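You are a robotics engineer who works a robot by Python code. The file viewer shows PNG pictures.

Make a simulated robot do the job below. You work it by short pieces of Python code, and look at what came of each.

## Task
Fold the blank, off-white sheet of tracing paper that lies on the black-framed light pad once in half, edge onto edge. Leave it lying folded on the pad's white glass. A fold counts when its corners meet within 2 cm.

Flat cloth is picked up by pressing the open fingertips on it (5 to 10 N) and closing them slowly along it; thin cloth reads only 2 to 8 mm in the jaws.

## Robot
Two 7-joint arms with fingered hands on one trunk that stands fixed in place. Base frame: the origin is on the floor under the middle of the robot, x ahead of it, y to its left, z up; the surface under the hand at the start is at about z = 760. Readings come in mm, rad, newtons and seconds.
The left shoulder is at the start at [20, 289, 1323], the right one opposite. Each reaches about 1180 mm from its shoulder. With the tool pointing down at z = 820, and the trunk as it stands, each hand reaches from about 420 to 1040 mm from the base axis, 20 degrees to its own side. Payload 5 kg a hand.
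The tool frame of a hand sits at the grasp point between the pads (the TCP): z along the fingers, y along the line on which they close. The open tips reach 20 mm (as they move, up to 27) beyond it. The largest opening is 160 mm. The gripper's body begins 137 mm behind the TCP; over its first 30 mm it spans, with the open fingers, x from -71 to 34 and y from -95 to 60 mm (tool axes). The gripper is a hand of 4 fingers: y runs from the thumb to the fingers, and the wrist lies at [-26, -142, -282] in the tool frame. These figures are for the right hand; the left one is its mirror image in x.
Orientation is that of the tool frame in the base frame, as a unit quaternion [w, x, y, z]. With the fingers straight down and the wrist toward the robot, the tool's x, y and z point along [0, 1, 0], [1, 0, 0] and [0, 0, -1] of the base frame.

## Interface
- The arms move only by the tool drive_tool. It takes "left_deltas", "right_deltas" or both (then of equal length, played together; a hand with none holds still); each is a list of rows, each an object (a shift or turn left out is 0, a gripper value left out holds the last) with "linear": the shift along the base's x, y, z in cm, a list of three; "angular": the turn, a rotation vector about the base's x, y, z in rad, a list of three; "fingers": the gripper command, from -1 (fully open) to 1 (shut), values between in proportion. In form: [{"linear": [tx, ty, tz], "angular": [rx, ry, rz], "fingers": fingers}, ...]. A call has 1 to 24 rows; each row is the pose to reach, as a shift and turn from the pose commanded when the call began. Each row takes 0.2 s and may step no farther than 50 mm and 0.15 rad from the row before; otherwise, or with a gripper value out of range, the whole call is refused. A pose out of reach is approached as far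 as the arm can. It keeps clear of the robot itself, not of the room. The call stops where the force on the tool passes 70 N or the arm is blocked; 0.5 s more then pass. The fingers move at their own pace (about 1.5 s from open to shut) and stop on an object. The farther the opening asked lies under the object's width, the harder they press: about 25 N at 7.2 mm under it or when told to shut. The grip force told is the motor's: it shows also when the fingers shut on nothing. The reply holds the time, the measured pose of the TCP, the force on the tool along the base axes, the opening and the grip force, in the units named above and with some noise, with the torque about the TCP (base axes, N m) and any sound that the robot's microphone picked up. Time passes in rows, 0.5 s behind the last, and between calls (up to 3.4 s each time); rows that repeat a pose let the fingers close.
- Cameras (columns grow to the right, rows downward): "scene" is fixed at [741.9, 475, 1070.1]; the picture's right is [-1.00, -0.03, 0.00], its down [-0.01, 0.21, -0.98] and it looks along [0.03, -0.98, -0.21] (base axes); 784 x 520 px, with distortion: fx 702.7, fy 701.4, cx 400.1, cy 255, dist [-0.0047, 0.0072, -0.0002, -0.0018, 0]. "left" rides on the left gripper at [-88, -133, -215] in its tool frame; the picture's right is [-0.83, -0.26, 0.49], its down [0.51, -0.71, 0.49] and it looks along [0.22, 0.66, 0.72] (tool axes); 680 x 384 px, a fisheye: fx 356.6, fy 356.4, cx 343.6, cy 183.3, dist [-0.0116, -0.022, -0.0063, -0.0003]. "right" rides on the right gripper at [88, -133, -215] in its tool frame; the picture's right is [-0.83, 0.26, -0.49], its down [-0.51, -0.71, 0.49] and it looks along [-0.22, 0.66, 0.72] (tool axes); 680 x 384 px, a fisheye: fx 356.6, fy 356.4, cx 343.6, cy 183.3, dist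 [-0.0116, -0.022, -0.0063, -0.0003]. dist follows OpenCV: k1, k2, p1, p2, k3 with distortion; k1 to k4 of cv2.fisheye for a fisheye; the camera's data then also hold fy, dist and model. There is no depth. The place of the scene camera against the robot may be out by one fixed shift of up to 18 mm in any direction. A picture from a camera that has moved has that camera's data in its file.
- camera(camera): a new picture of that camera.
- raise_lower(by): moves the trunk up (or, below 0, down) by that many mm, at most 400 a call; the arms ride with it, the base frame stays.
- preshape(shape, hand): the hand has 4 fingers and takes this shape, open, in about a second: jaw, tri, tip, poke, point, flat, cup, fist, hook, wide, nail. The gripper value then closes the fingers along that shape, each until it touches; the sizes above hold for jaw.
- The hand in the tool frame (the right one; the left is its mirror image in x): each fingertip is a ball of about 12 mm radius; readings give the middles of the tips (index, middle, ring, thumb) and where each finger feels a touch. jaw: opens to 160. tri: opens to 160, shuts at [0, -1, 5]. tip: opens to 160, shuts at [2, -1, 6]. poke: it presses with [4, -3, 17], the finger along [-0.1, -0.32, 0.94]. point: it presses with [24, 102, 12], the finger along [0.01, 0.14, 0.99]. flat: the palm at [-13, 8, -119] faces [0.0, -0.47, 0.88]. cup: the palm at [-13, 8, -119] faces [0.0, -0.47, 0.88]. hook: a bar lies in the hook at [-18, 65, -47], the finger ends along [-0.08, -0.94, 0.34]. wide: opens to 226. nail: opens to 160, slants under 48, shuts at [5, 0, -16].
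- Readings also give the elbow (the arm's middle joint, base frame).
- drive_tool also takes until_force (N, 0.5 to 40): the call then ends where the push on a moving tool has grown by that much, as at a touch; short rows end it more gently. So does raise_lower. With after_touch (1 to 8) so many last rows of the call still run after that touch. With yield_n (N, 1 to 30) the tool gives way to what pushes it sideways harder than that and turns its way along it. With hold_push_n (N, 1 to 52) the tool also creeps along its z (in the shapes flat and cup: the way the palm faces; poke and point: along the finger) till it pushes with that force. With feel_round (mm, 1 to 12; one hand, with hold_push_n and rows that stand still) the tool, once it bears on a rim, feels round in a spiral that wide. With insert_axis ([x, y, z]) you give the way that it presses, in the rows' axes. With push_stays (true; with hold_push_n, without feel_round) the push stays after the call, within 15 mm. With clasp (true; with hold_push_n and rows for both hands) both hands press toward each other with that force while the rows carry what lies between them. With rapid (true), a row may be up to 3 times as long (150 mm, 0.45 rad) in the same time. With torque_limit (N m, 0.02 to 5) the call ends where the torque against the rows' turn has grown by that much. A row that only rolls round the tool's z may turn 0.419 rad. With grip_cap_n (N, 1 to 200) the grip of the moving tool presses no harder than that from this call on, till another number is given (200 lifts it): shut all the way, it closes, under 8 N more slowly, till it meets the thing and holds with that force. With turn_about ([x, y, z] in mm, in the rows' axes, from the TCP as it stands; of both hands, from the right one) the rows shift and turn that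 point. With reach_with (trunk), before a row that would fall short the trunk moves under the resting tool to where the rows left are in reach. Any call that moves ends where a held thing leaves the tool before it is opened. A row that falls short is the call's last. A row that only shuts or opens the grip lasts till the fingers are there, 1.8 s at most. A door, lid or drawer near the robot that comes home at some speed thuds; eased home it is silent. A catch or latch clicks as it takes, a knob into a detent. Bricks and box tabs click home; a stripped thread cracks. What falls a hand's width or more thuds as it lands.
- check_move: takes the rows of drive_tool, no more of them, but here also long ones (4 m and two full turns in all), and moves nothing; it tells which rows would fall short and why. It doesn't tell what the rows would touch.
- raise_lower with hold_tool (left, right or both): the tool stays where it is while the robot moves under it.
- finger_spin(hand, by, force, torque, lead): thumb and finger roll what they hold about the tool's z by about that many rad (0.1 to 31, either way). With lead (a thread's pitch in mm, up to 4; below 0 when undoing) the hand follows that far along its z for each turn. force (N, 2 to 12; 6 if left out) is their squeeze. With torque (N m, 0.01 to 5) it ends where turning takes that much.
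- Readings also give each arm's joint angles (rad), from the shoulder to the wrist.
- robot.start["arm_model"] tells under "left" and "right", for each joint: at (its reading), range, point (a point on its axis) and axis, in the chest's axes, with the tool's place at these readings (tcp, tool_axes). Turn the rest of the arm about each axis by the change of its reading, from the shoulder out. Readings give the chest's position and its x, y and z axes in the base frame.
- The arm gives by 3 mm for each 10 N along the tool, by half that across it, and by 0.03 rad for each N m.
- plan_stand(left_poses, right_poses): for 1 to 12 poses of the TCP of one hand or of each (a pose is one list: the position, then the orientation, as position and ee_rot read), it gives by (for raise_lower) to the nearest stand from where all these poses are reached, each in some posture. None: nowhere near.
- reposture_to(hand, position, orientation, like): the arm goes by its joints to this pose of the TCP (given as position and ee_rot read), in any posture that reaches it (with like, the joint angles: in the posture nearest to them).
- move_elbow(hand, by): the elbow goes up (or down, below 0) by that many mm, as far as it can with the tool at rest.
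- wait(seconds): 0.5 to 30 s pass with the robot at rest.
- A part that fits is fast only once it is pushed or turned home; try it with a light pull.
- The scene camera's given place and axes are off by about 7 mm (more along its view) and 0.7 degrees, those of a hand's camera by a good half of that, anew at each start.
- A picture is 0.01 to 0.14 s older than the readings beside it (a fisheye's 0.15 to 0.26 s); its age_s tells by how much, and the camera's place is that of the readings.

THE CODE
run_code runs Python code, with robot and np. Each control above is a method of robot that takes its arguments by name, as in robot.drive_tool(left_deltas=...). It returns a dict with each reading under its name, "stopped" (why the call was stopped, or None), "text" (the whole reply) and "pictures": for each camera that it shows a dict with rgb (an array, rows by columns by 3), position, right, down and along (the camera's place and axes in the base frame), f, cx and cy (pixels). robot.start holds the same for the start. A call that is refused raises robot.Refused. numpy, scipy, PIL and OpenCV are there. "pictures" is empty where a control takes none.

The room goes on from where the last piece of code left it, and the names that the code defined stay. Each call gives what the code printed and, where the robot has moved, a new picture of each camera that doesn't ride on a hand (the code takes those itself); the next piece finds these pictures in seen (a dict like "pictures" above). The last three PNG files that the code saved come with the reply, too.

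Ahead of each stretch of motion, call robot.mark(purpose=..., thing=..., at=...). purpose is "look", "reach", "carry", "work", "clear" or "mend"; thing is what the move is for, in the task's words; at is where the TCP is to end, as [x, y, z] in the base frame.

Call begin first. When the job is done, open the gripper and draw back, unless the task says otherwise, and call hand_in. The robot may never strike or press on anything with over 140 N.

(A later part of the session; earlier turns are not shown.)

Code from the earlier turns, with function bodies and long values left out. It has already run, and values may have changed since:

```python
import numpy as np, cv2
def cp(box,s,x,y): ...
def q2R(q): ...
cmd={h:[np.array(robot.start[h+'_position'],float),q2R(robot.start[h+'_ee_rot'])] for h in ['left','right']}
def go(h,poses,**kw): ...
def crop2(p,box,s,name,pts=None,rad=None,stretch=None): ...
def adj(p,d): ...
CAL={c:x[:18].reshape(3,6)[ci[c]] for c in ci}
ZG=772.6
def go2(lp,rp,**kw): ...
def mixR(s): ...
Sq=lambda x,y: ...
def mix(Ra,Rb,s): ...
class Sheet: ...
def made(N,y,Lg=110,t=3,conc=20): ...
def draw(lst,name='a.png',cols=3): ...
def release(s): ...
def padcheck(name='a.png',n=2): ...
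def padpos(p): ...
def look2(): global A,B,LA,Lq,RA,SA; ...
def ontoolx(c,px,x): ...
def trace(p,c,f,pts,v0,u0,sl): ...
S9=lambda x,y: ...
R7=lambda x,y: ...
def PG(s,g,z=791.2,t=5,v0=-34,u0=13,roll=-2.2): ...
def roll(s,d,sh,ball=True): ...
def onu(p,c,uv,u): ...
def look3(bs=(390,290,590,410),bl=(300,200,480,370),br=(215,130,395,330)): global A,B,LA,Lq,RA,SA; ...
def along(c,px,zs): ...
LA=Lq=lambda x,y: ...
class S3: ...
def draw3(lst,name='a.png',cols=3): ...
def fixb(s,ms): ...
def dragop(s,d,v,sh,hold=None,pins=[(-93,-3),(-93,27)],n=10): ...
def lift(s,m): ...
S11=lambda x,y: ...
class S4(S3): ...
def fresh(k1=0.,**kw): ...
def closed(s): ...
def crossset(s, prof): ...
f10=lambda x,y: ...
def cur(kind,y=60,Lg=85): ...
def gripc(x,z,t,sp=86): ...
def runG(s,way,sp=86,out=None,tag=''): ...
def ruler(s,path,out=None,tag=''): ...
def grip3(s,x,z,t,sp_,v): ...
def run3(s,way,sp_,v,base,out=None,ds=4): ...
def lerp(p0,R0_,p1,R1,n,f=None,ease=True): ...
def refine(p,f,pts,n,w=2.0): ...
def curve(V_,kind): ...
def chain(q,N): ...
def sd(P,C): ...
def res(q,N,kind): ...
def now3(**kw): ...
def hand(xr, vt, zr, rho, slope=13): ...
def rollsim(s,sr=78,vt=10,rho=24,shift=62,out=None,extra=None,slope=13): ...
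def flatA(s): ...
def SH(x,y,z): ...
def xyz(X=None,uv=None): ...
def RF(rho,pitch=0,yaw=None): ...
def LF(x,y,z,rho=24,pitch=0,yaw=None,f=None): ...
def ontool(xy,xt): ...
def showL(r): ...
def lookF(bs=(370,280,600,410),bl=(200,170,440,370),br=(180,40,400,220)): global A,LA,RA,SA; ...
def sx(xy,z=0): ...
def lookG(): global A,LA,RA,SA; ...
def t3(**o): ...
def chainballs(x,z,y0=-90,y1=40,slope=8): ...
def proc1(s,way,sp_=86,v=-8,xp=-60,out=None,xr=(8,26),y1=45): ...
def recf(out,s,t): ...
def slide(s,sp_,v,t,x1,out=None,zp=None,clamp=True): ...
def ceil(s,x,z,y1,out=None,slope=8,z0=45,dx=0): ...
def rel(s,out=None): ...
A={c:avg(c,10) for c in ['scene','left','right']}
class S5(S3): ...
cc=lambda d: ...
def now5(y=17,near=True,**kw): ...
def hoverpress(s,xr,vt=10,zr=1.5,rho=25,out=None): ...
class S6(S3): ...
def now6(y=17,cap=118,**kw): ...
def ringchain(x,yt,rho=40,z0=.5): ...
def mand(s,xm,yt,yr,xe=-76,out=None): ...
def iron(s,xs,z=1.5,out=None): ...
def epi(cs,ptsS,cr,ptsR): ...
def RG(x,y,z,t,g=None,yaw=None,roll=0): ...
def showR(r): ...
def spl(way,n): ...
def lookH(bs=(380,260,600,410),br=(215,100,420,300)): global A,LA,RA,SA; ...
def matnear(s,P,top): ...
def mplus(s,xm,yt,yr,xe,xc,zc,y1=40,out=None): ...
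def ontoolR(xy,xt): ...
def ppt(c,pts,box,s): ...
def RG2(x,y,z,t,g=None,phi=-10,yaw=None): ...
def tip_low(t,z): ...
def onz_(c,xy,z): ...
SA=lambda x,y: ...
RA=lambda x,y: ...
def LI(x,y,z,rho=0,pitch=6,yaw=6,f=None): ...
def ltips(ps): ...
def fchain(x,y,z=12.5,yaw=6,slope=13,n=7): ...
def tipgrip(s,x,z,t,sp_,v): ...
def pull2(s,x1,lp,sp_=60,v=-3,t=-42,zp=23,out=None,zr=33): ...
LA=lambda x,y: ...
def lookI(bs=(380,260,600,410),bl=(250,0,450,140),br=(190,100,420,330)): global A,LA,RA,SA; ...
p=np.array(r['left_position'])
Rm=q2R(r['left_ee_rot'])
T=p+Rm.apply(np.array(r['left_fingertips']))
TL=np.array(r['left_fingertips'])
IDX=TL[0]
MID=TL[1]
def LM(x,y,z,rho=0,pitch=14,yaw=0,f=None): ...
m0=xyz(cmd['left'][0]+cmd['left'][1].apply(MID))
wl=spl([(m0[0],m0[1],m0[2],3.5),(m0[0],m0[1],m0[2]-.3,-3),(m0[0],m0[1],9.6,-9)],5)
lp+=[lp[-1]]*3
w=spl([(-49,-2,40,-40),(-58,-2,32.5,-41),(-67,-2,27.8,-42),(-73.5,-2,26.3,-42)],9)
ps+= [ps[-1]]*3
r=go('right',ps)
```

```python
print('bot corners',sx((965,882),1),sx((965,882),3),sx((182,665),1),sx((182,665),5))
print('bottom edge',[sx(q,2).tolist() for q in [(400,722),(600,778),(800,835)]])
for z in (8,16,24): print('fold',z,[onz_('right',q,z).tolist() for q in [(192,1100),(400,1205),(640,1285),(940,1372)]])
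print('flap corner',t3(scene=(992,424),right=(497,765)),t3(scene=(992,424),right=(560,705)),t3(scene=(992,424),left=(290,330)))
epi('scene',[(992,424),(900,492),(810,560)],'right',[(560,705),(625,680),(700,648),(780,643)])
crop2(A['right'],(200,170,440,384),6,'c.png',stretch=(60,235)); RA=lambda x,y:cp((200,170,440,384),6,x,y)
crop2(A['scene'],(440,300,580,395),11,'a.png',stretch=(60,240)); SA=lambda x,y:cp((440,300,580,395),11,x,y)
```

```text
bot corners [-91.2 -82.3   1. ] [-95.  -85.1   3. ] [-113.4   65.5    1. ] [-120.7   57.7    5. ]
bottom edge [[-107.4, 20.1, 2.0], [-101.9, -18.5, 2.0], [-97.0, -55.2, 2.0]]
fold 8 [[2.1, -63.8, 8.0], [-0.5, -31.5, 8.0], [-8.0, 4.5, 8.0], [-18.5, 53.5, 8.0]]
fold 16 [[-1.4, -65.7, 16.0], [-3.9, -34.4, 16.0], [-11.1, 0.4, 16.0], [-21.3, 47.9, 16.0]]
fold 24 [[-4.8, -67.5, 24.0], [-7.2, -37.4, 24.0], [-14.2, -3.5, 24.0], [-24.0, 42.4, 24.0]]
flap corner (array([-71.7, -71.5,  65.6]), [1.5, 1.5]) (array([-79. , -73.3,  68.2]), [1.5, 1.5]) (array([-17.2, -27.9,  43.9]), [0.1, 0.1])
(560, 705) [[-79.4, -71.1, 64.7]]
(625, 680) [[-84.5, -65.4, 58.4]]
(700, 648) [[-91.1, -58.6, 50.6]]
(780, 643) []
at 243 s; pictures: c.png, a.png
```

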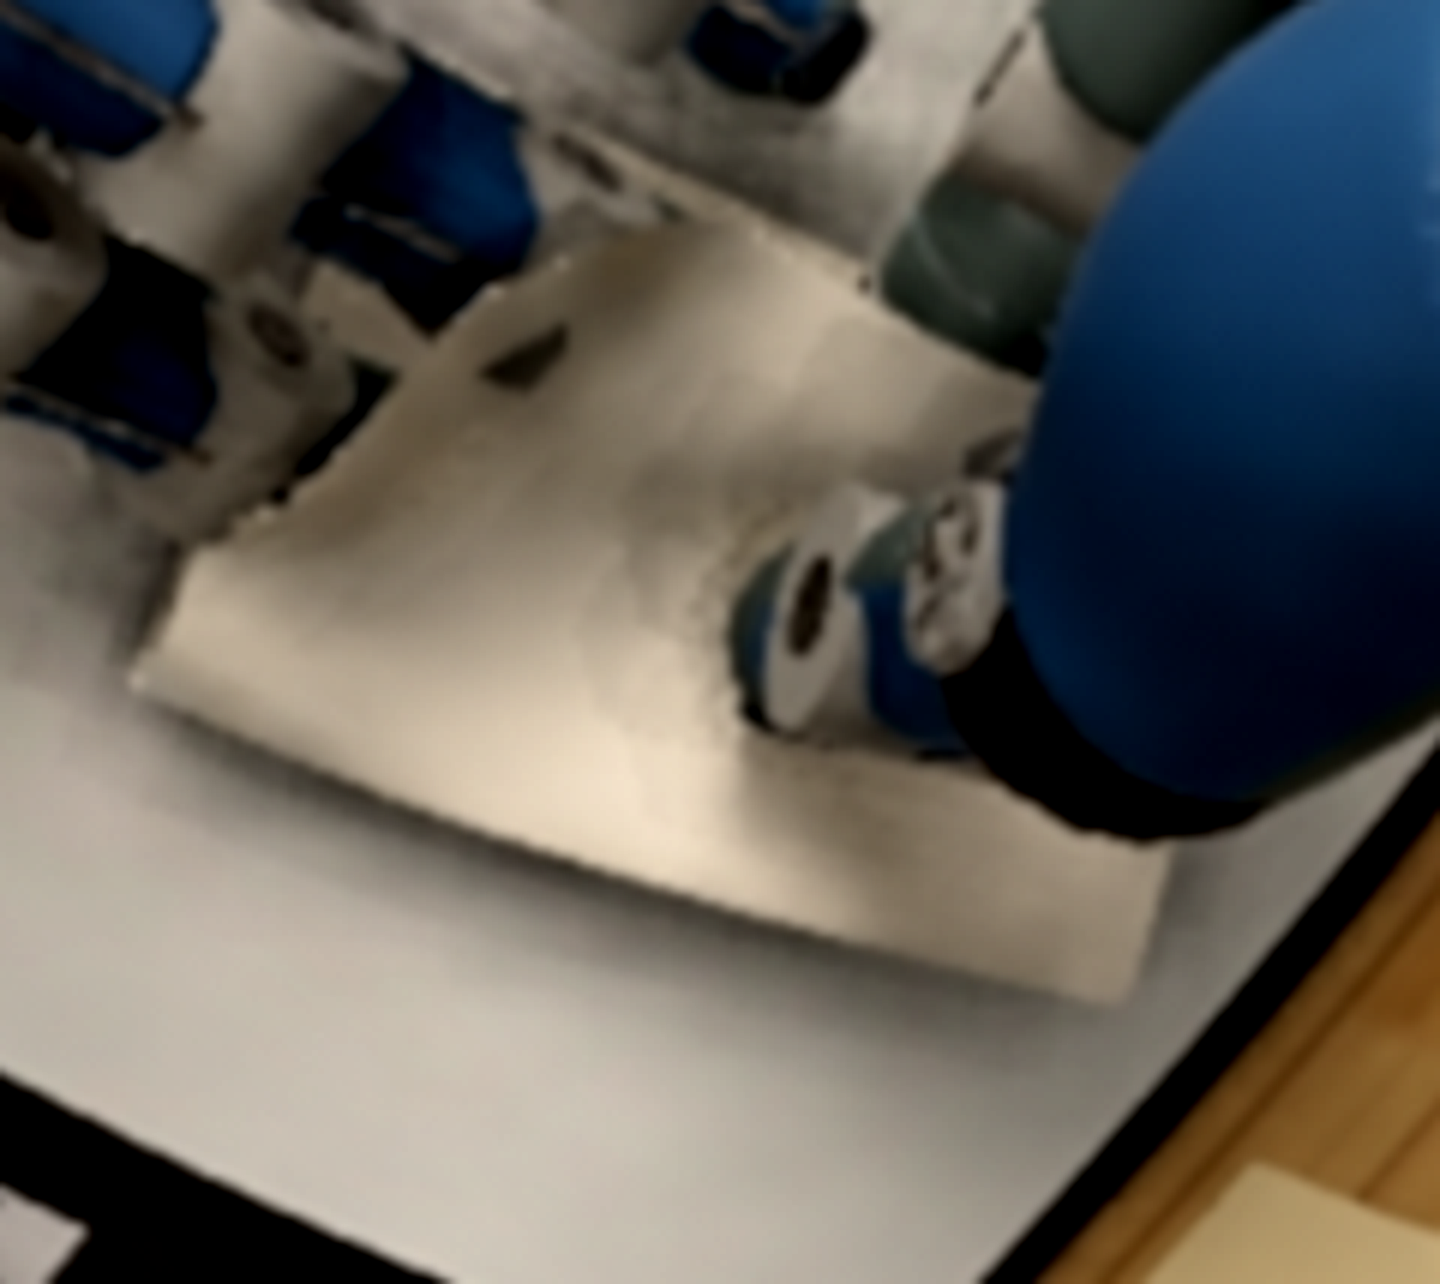

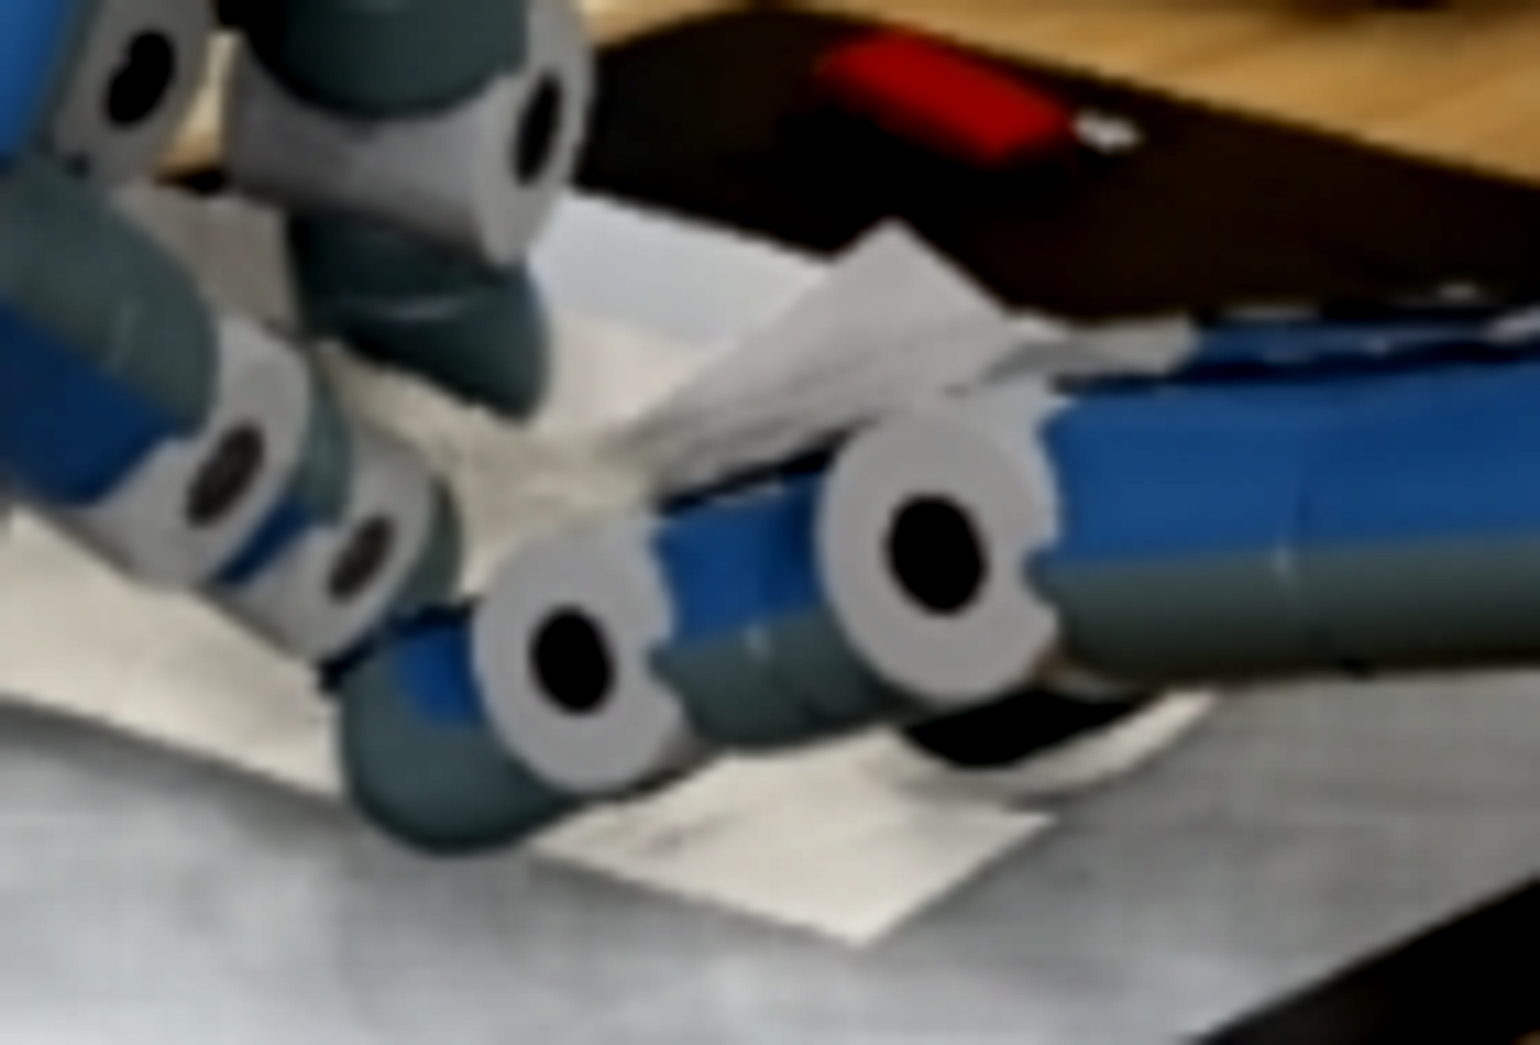

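```python
m0=xyz(cmd['left'][0]+cmd['left'][1].apply(MID)); print(ltips((cmd['left'][0],cmd['left'][1])))
from scipy.optimize import brentq
rho1=brentq(lambda a:(LM(m0[0],m0[1],7.6,a,9)[0]+RF(a,9,0).apply(IDX))[2]-ZG-9.0,-15,10); print(rho1,ltips(LM(m0[0],m0[1],7.6,rho1,9)))
lp=[LM(m0[0],m0[1]-1*a,9.6+(7.6-9.6)*a,-9+(rho1+9)*a,14-5*a) for a in (.2,.5,.8,1)]; lp+=[lp[-1]]*3
r=go('left',lp); showL(r); showR(r)
lookI(bs=(380,270,600,410),br=(190,150,440,384))
```

```text
[[-41.2, -59.0, 9.1], [-81.7, -40.4, 9.6], [-120.2, -56.1, 17.7], [4.4, -129.4, 19.9]]
-3.8073879538968005 [[-40.9, -58.4, 9.0], [-81.7, -40.4, 7.6], [-120.3, -57.3, 10.9], [5.0, -128.8, 17.5]]
t 245.2 stopped None uvz [   5.7 -189.   696.6] F [-0.6, 1.5, 5.1] T [-0.57, -0.4, 0.01] gap 0.1 grip 0.0
 tips tool [[-19.1, 153.2, -38.5], [19.7, 169.1, -30.6], [57.8, 155.0, -37.5], [-65.9, 90.6, -75.4]]
 tips uvz [[31.4, -58.9, 784.5], [-7.3, -40.8, 784.9], [-45.4, -56.0, 788.7], [78.1, -130.9, 794.7]]
  | left_mean force: [0.33, -0.21, 4.56]
  | left_touch: [[-21.8, 148.5, -27.3], -, -, -]
  | right_mean force: [-0.4, -0.34, 0.01]
 L tips xyz (index,middle,ring,thumb) [[-45.4, -62.4, 11.9], [-84.5, -45.3, 12.3], [-122.2, -61.4, 16.1], [3.1, -133.3, 22.1]] F [0.33, -0.21, 4.56]
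 R pinch [-73.9  -2.7  24.3] tips [[-78.6, -6.5, 16.0], [-135.1, -4.8, 97.2], [-144.4, 22.6, 112.6], [-64.0, -1.7, 33.8]] F uvz 0.5 -0.0 0.0
at 245 s; pictures: scene, a.png, b.png, c.png
```

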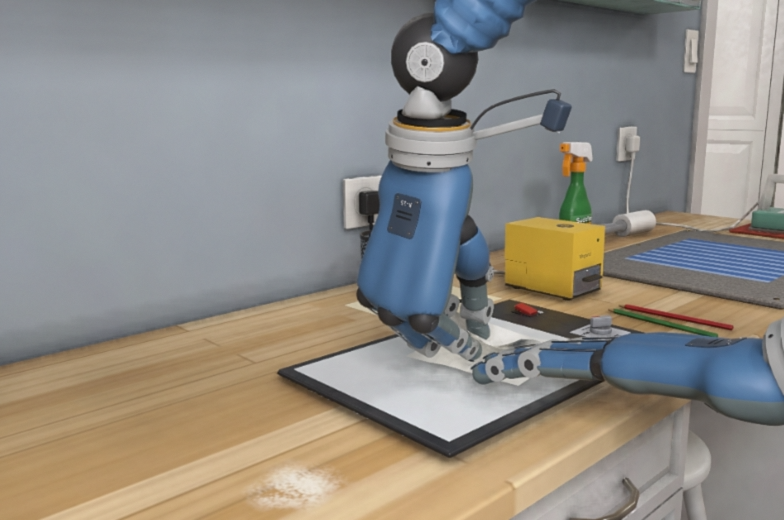

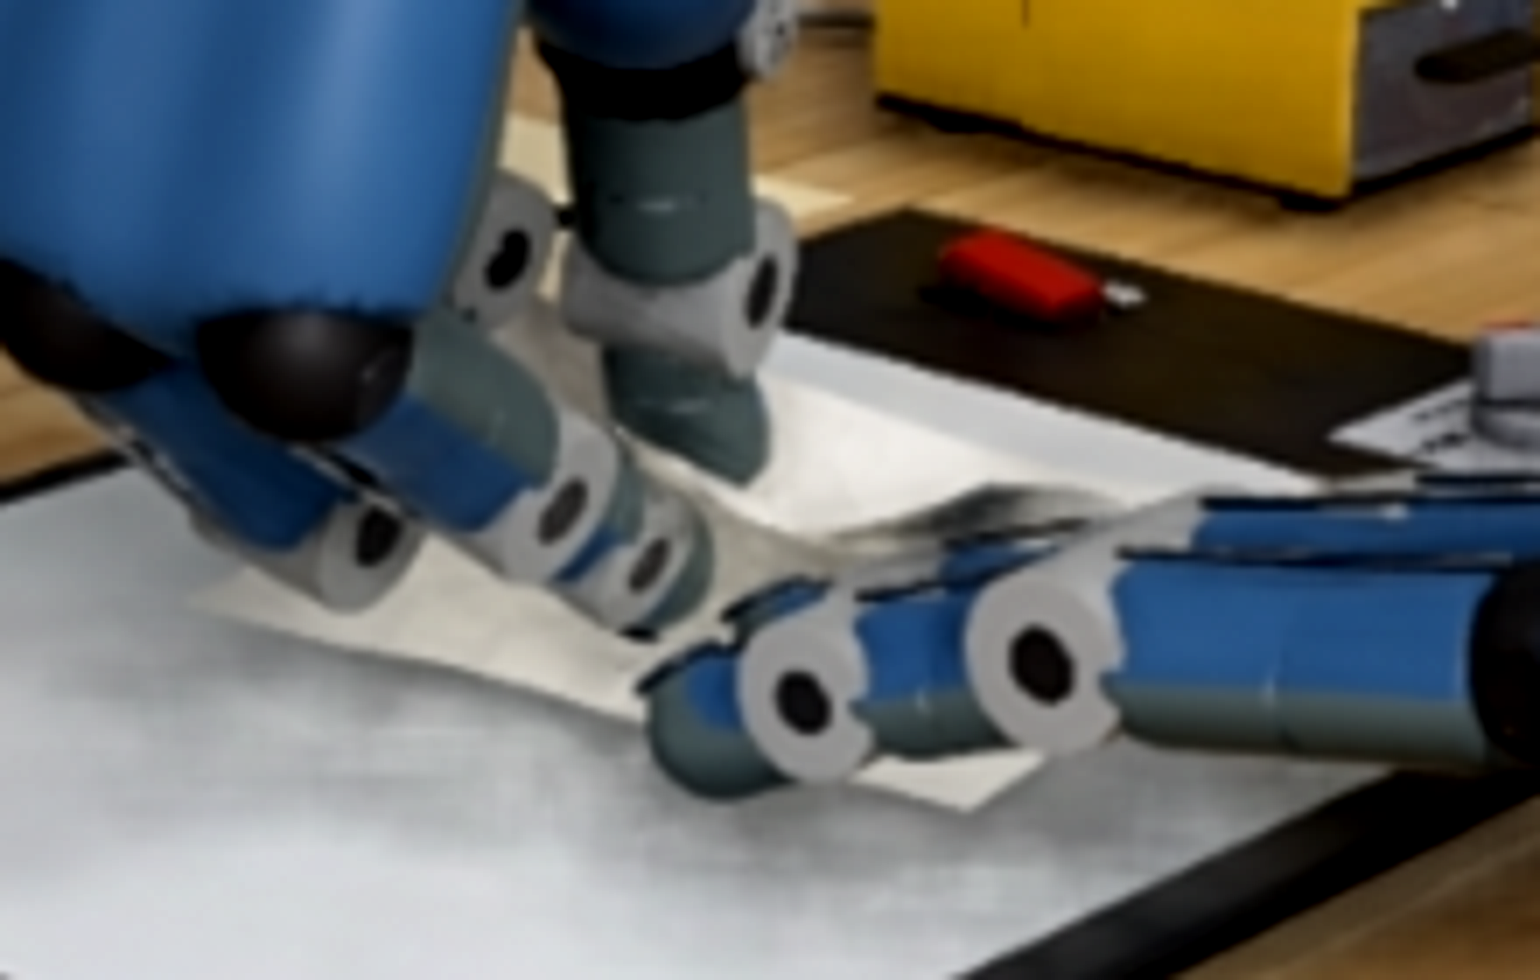

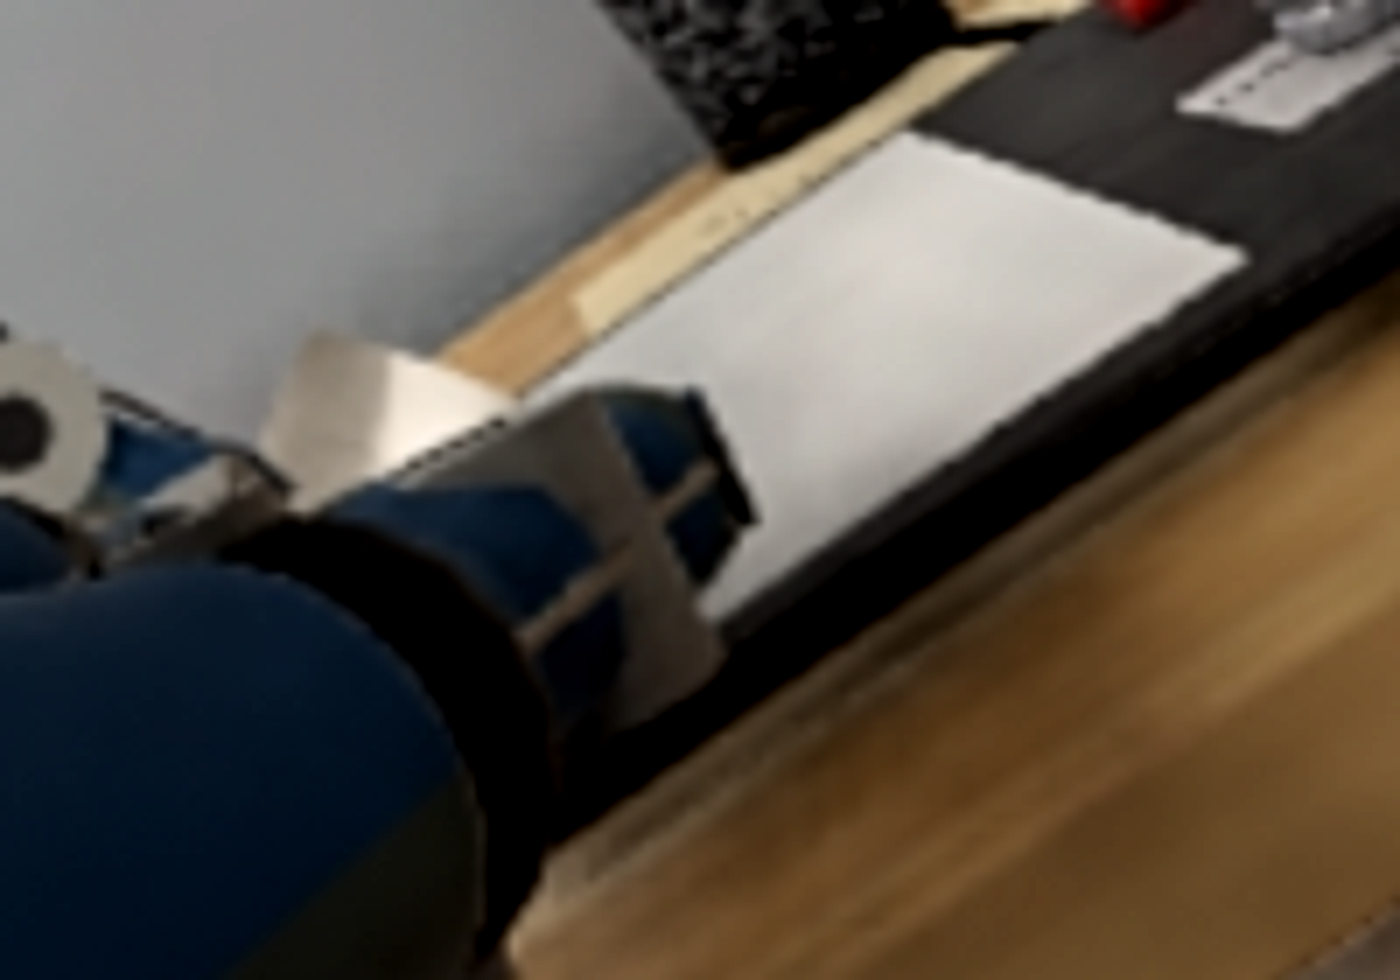

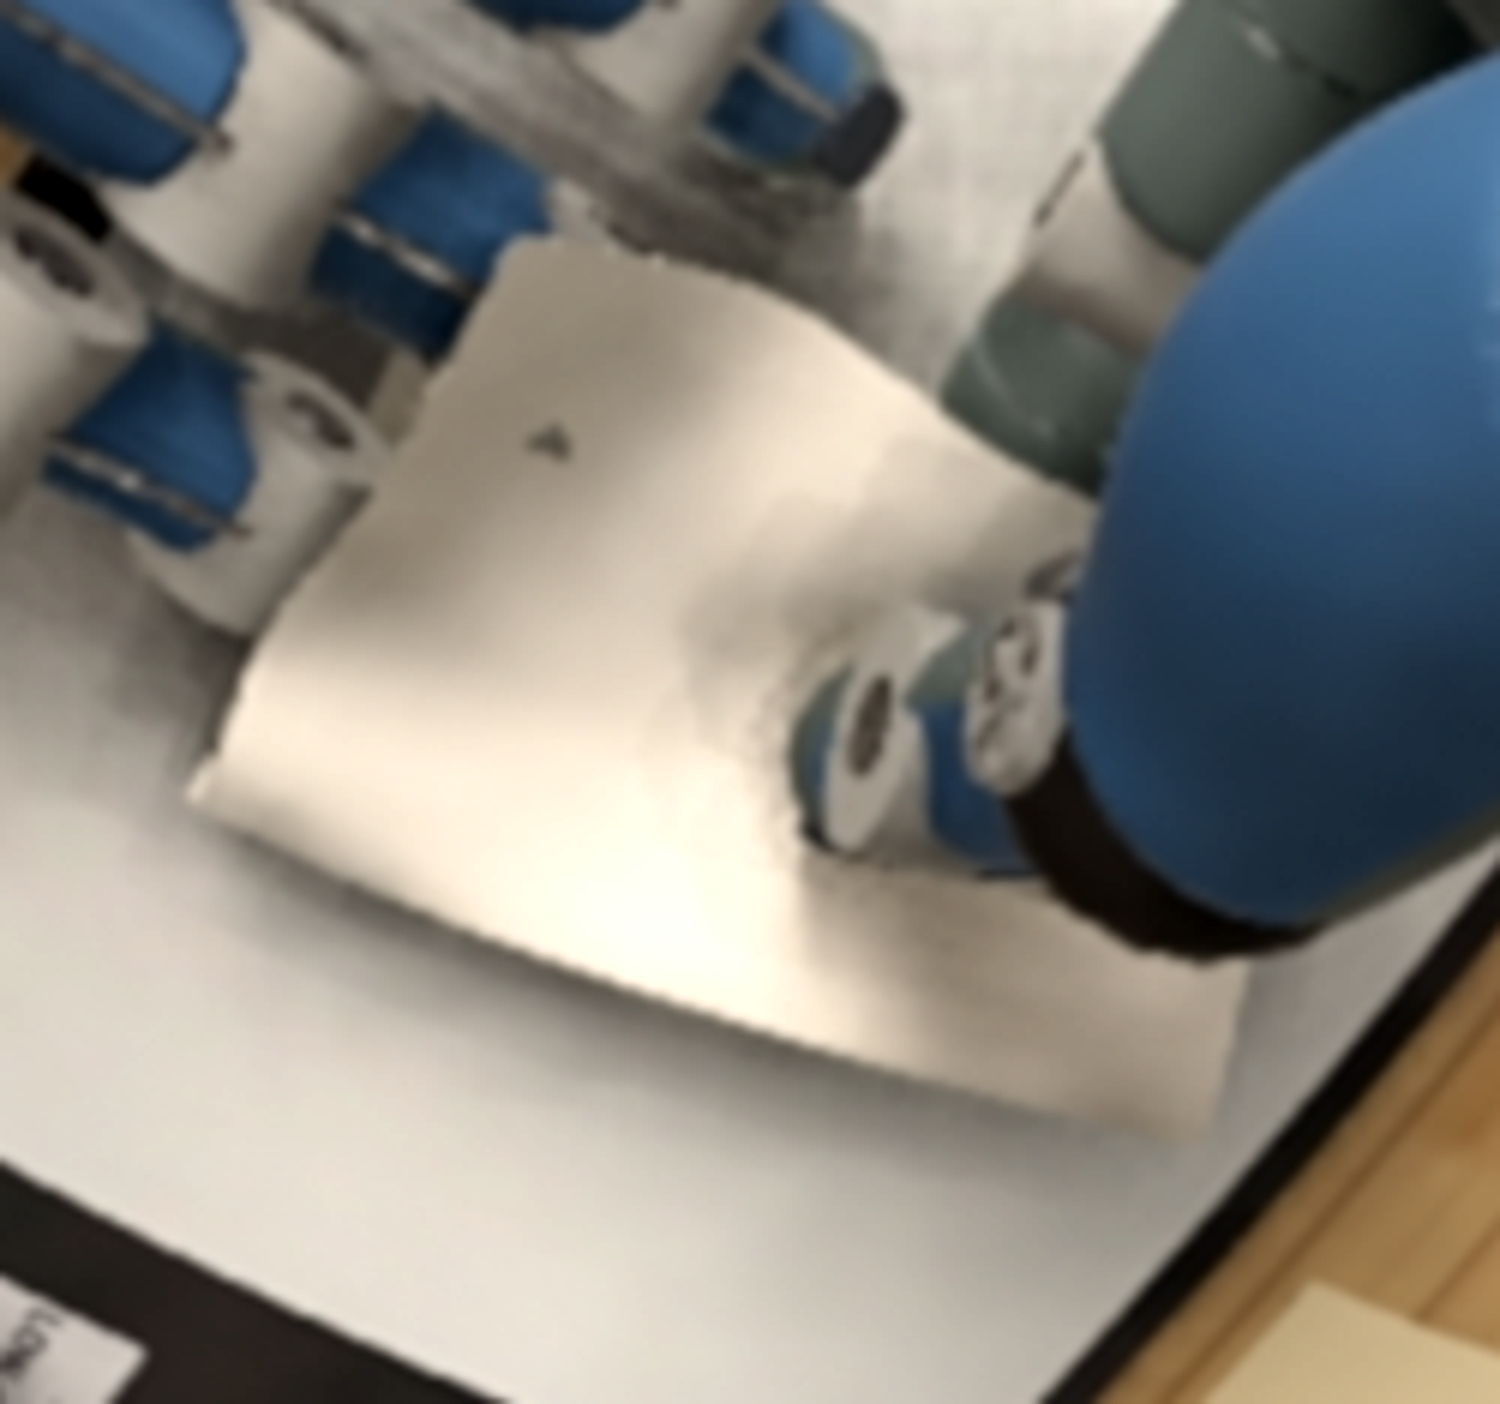

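```python
print('bot corners',sx((968,810),2),sx((185,603),3),[sx(q,2).tolist() for q in [(400,658),(600,710)]])
lpA=LM(m0[0],m0[1]-1,6.4,rho1+2.4,9); print(ltips(lpA))
w=spl([(-73.5,-2,26.3,-42),(-79,-2.5,26.8,-42),(-84.5,-3,26.3,-42)],6)
rp=[RG2(-73.5,-2,26.3,-42)]*2+[RG2(*q) for q in w]; rp+=[rp[-1]]*3
lp=[lpA]*len(rp)
r=go2(lp,rp); showL(r); showR(r)
lookI(bs=(380,270,600,410),br=(190,150,440,384))
```

```text
bot corners [-92.2 -83.6   2. ] [-119.3   58.5    3. ] [[-109.4, 18.2, 2.0], [-102.6, -19.1, 2.0]]
[[-40.9, -59.1, 9.5], [-81.7, -41.4, 6.4], [-120.3, -58.6, 8.0], [5.2, -129.2, 19.8]]
t 247.6 stopped None uvz [  11.8 -188.7  693.9] F [-1.3, 1.7, 3.9] T [-0.51, -0.56, 0.11] gap 153.4 grip 0.1
 tips tool [[-21.1, 152.4, -39.3], [19.7, 169.1, -30.6], [57.8, 155.0, -37.5], [-65.9, 90.6, -75.4]]
 tips uvz [[35.0, -60.2, 784.3], [-5.8, -41.5, 782.9], [-43.9, -57.0, 785.1], [79.9, -130.9, 795.2]]
  | left_mean force: [-0.29, 1.14, 4.09]
  | left_touch: [-, [19.4, 165.5, -20.0], -, -]
  | right_mean force: [-0.21, -0.33, -0.19]
t 247.6 stopped None uvz [ -8.8   1.  802.5] F [0.1, -0.7, -0.2] T [0.04, 0.06, 0.0] gap 0.0 grip 4.7
 tips tool [[4.3, 9.1, 7.7], [-14.6, -3.7, -88.6], [-44.6, -7.2, -101.2], [-1.1, -13.7, 5.3]]
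 tips uvz [[-9.9, -1.8, 790.2], [-66.6, 1.2, 871.3], [-75.2, 28.7, 886.8], [4.8, 2.6, 808.0]]
  | left_mean force: [-0.29, 1.14, 4.09]
  | left_touch: [-, [19.4, 165.5, -20.0], -, -]
  | right_mean force: [-0.21, -0.33, -0.19]
 L tips xyz (index,middle,ring,thumb) [[-41.8, -63.6, 11.7], [-83.0, -45.9, 10.3], [-120.7, -62.4, 12.5], [4.9, -133.2, 22.6]] F [-0.29, 1.14, 4.09]
 R pinch [-83.4  -2.5  25.9] tips [[-88.1, -6.4, 17.6], [-144.8, -4.7, 98.7], [-154.1, 22.5, 114.2], [-73.5, -1.6, 35.4]] F uvz 0.4 0.1 -0.2
at 248 s; pictures: scene, a.png, b.png, c.png
```

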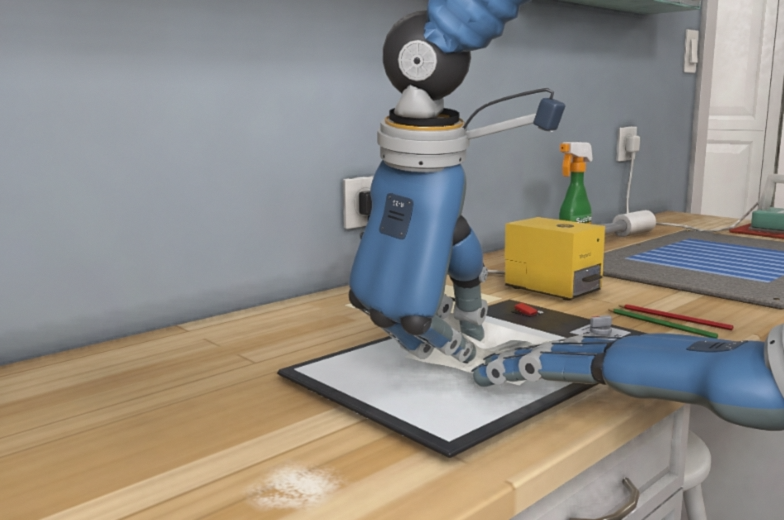

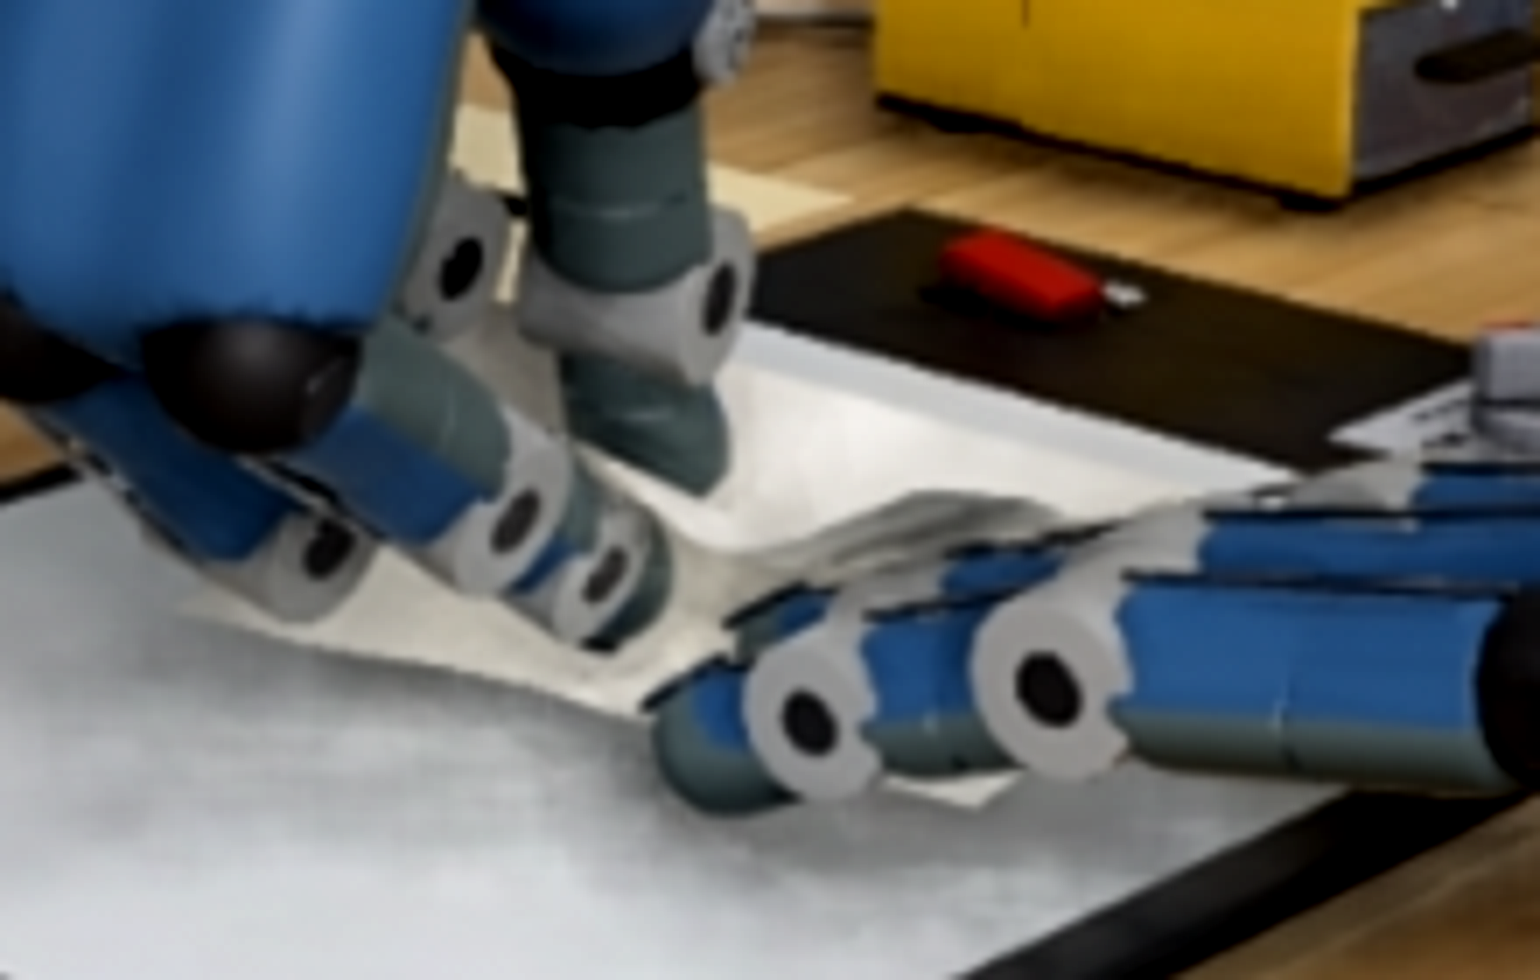

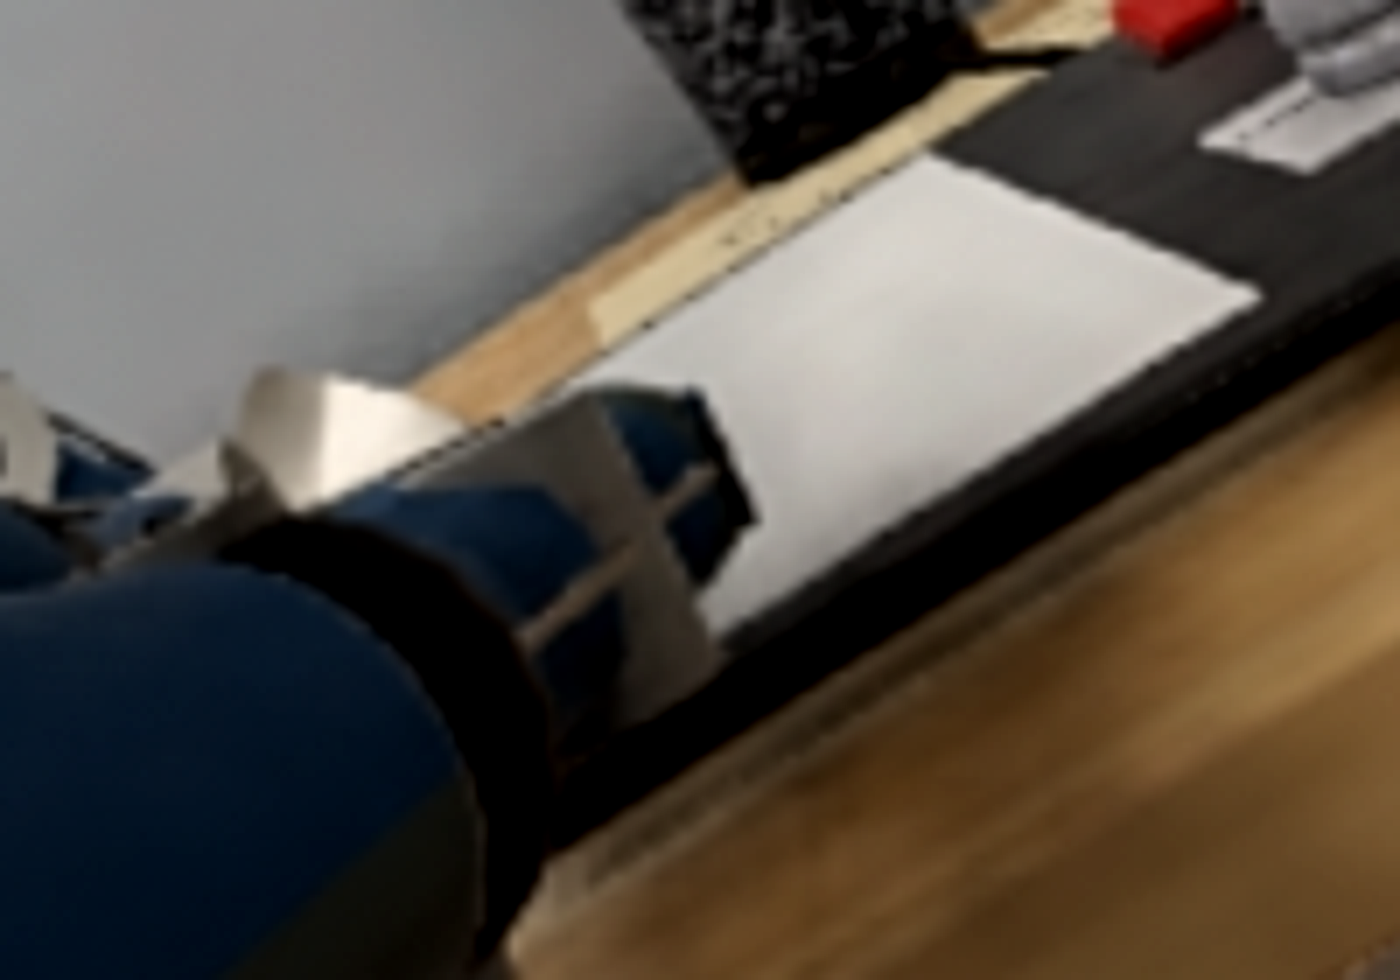

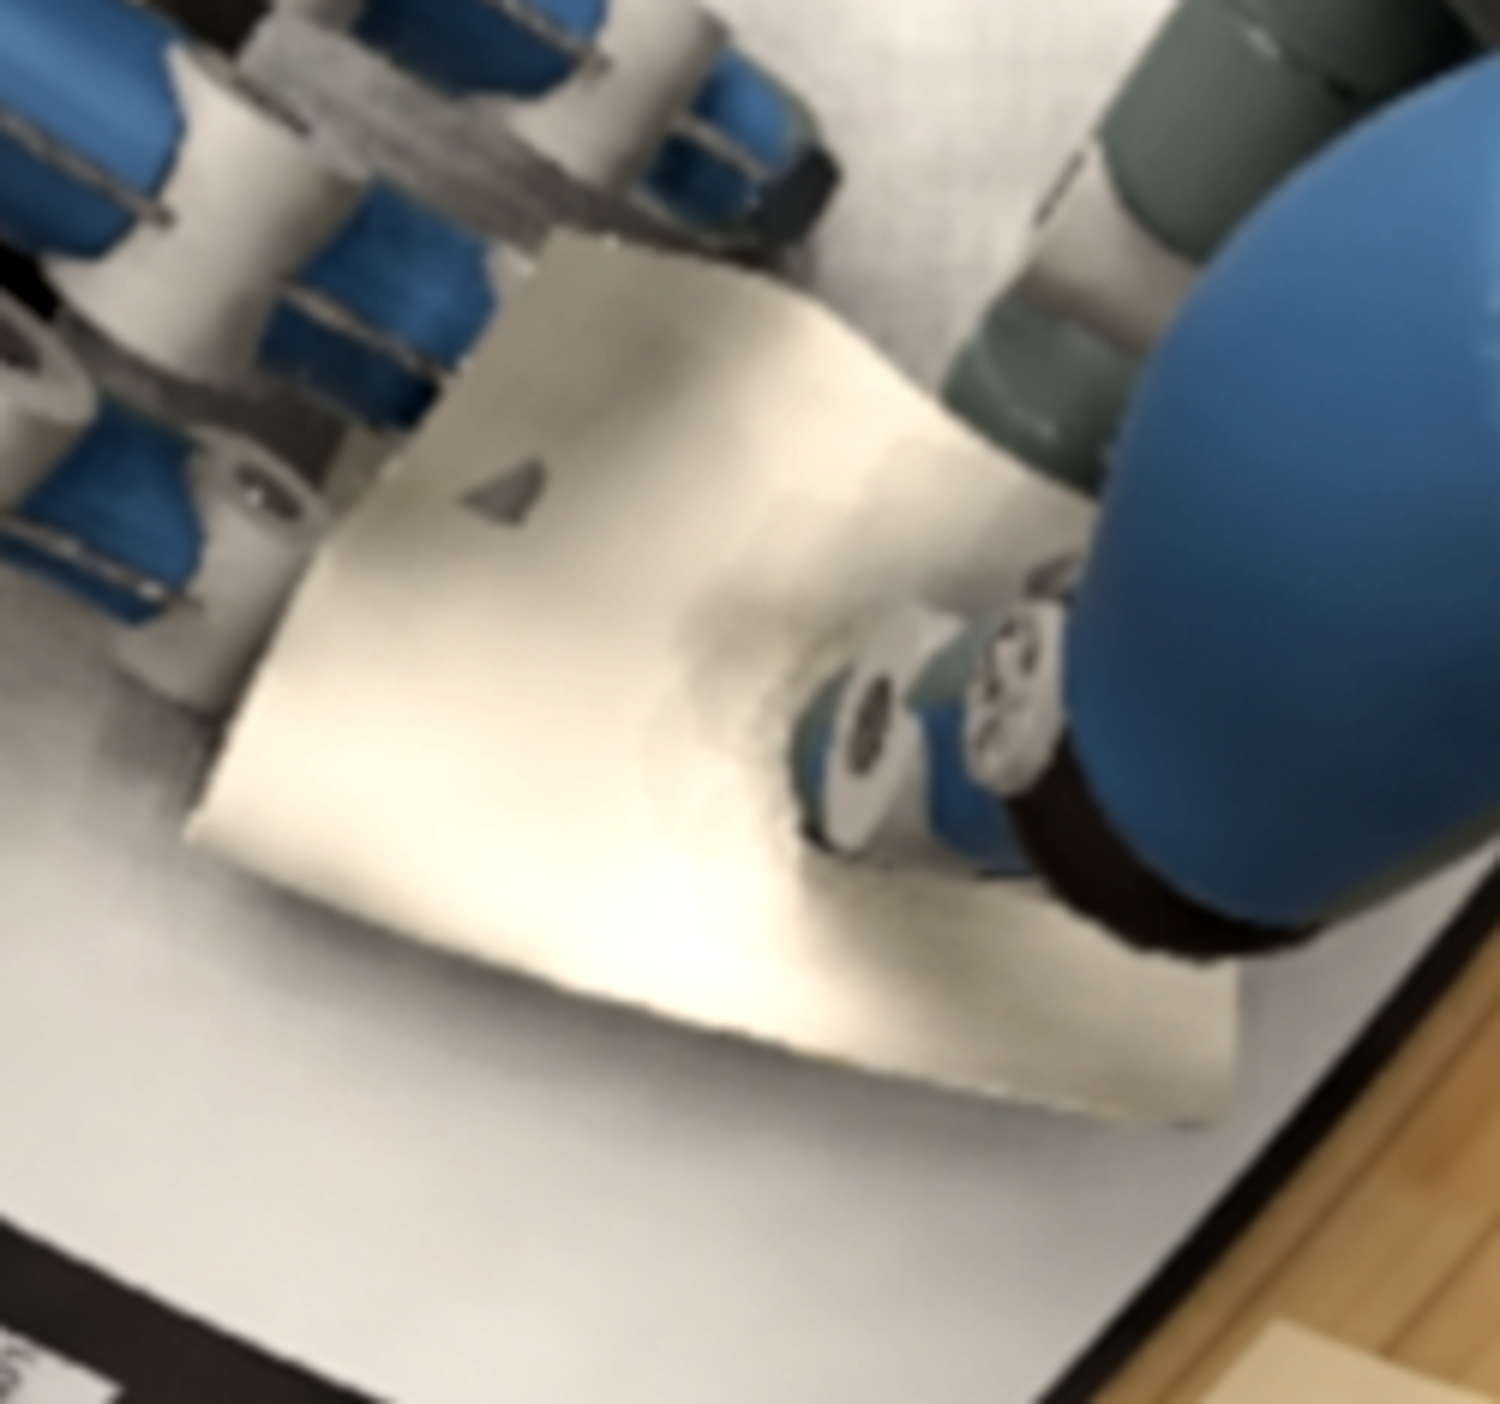

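```python
print('bot corners',sx((978,807),2),sx((172,610),3),[sx(q,2).tolist() for q in [(400,655),(600,710)]])
print('fold top')
epi('scene',[(730,364),(850,396),(1000,440),(1120,477),(1190,492)],'right',[(186,832),(300,890),(420,945),(570,990),(720,1032),(870,1068),(1040,1103),(1220,1128)])
print('flap edge')
epi('scene',[(930,490),(850,520),(770,548),(720,553),(650,505),(580,445)],'right',[(555,225),(680,252),(800,295),(880,360),(950,410),(1080,490)])
print('flap corner',t3(scene=(925,490),right=(555,225)))
```

```text
bot corners [-90.3 -83.9   2. ] [-123.    57.6    3. ] [[-108.4, 19.2, 2.0], [-102.6, -19.1, 2.0]]
fold top
(186, 832) []
(300, 890) [[-14.4, -53.0, 27.9]]
(420, 945) [[-16.7, -36.1, 29.0]]
(570, 990) [[-22.7, -17.2, 31.8]]
(720, 1032) [[-28.6, 2.6, 34.1]]
(870, 1068) []
(1040, 1103) []
(1220, 1128) []
flap edge
(555, 225) [[-104.1, -82.5, 54.4]]
(680, 252) [[-109.1, -67.8, 45.9]]
(800, 295) [[-113.0, -51.6, 39.3]]
(880, 360) [[-112.6, -40.1, 41.9]]
(950, 410) [[-112.9, -31.1, 46.0]]
(1080, 490) []
flap corner (array([-104. ,  -82.7,   54.9]), [0.2, 0.2])
at 248 s; pictures: none, as the robot has not moved
```

```python
ps=[RG2(-84.5,-3,z,-42) for z in (25.2,24.1,23.3,23.0)]; ps+=[ps[-1]]*3
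r=go('right',ps); showR(r); showL(r)
```

```text
t 249.5 stopped None uvz [-8.400e+00  4.000e-01  7.999e+02] F [-0.3, -0.5, 0.5] T [-0.02, 0.03, 0.01] gap 0.0 grip 4.8
 tips tool [[4.3, 9.1, 7.7], [-14.6, -3.7, -88.6], [-44.6, -7.2, -101.2], [-1.1, -13.7, 5.3]]
 tips uvz [[-9.6, -2.5, 787.6], [-66.2, 0.6, 868.7], [-74.8, 28.1, 884.2], [5.1, 2.0, 805.4]]
  | left_mean force: [-0.97, 1.58, 3.91]
  | right_mean force: [-0.23, 0.06, 0.02]
 R pinch [-82.9  -3.2  23.3] tips [[-87.8, -7.0, 15.0], [-144.4, -5.3, 96.1], [-153.7, 22.0, 111.6], [-73.2, -2.2, 32.8]] F uvz 0.1 -0.2 0.0
 L tips xyz (index,middle,ring,thumb) [[-42.3, -63.2, 11.2], [-83.5, -45.4, 9.6], [-121.2, -62.0, 11.8], [4.4, -132.5, 22.6]] F [-0.97, 1.58, 3.91]
at 250 s; pictures: scene
```

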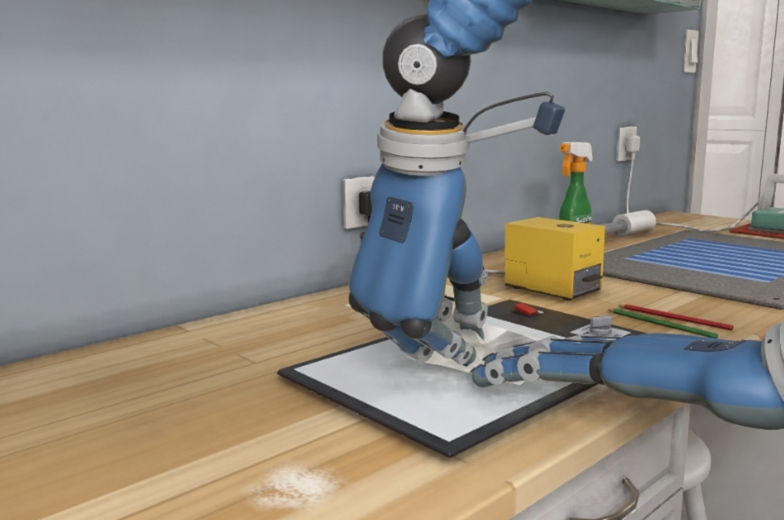

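```python
ps=[RG2(-84.5,-3,z,-42) for z in (22,21.0)]; ps+=[ps[-1]]*3
r=go('right',ps); showR(r); showL(r)
```

```text
t 252.5 stopped None uvz [-1.000e+01  4.000e-01  7.976e+02] F [-1.0, -0.8, 2.9] T [0.02, 0.03, 0.03] gap 0.0 grip 5.3
 tips tool [[4.6, 8.4, 7.1], [-14.6, -3.7, -88.6], [-44.6, -7.2, -101.2], [-1.0, -14.4, 5.3]]
 tips uvz [[-11.0, -2.9, 786.2], [-67.9, 0.5, 866.3], [-76.6, 28.0, 881.8], [4.1, 1.9, 803.6]]
  | left_mean force: [-0.36, 1.16, 4.14]
  | left_touch: [-, [18.0, 165.1, -20.1], -, -]
  | right_mean force: [-1.43, -0.61, 3.42]
  | right_touch: [[8.8, 15.0, 20.9], -, -, -]
 R pinch [-84.5  -3.3  21. ] tips [[-89.1, -7.5, 13.6], [-146.1, -5.5, 93.7], [-155.5, 21.8, 109.2], [-74.2, -2.3, 31.0]] F uvz 1.4 -0.6 3.4
 L tips xyz (index,middle,ring,thumb) [[-42.3, -63.1, 11.0], [-83.6, -45.4, 9.5], [-121.2, -61.9, 11.8], [4.4, -132.4, 22.3]] F [-0.36, 1.16, 4.14]
at 253 s; pictures: scene
```

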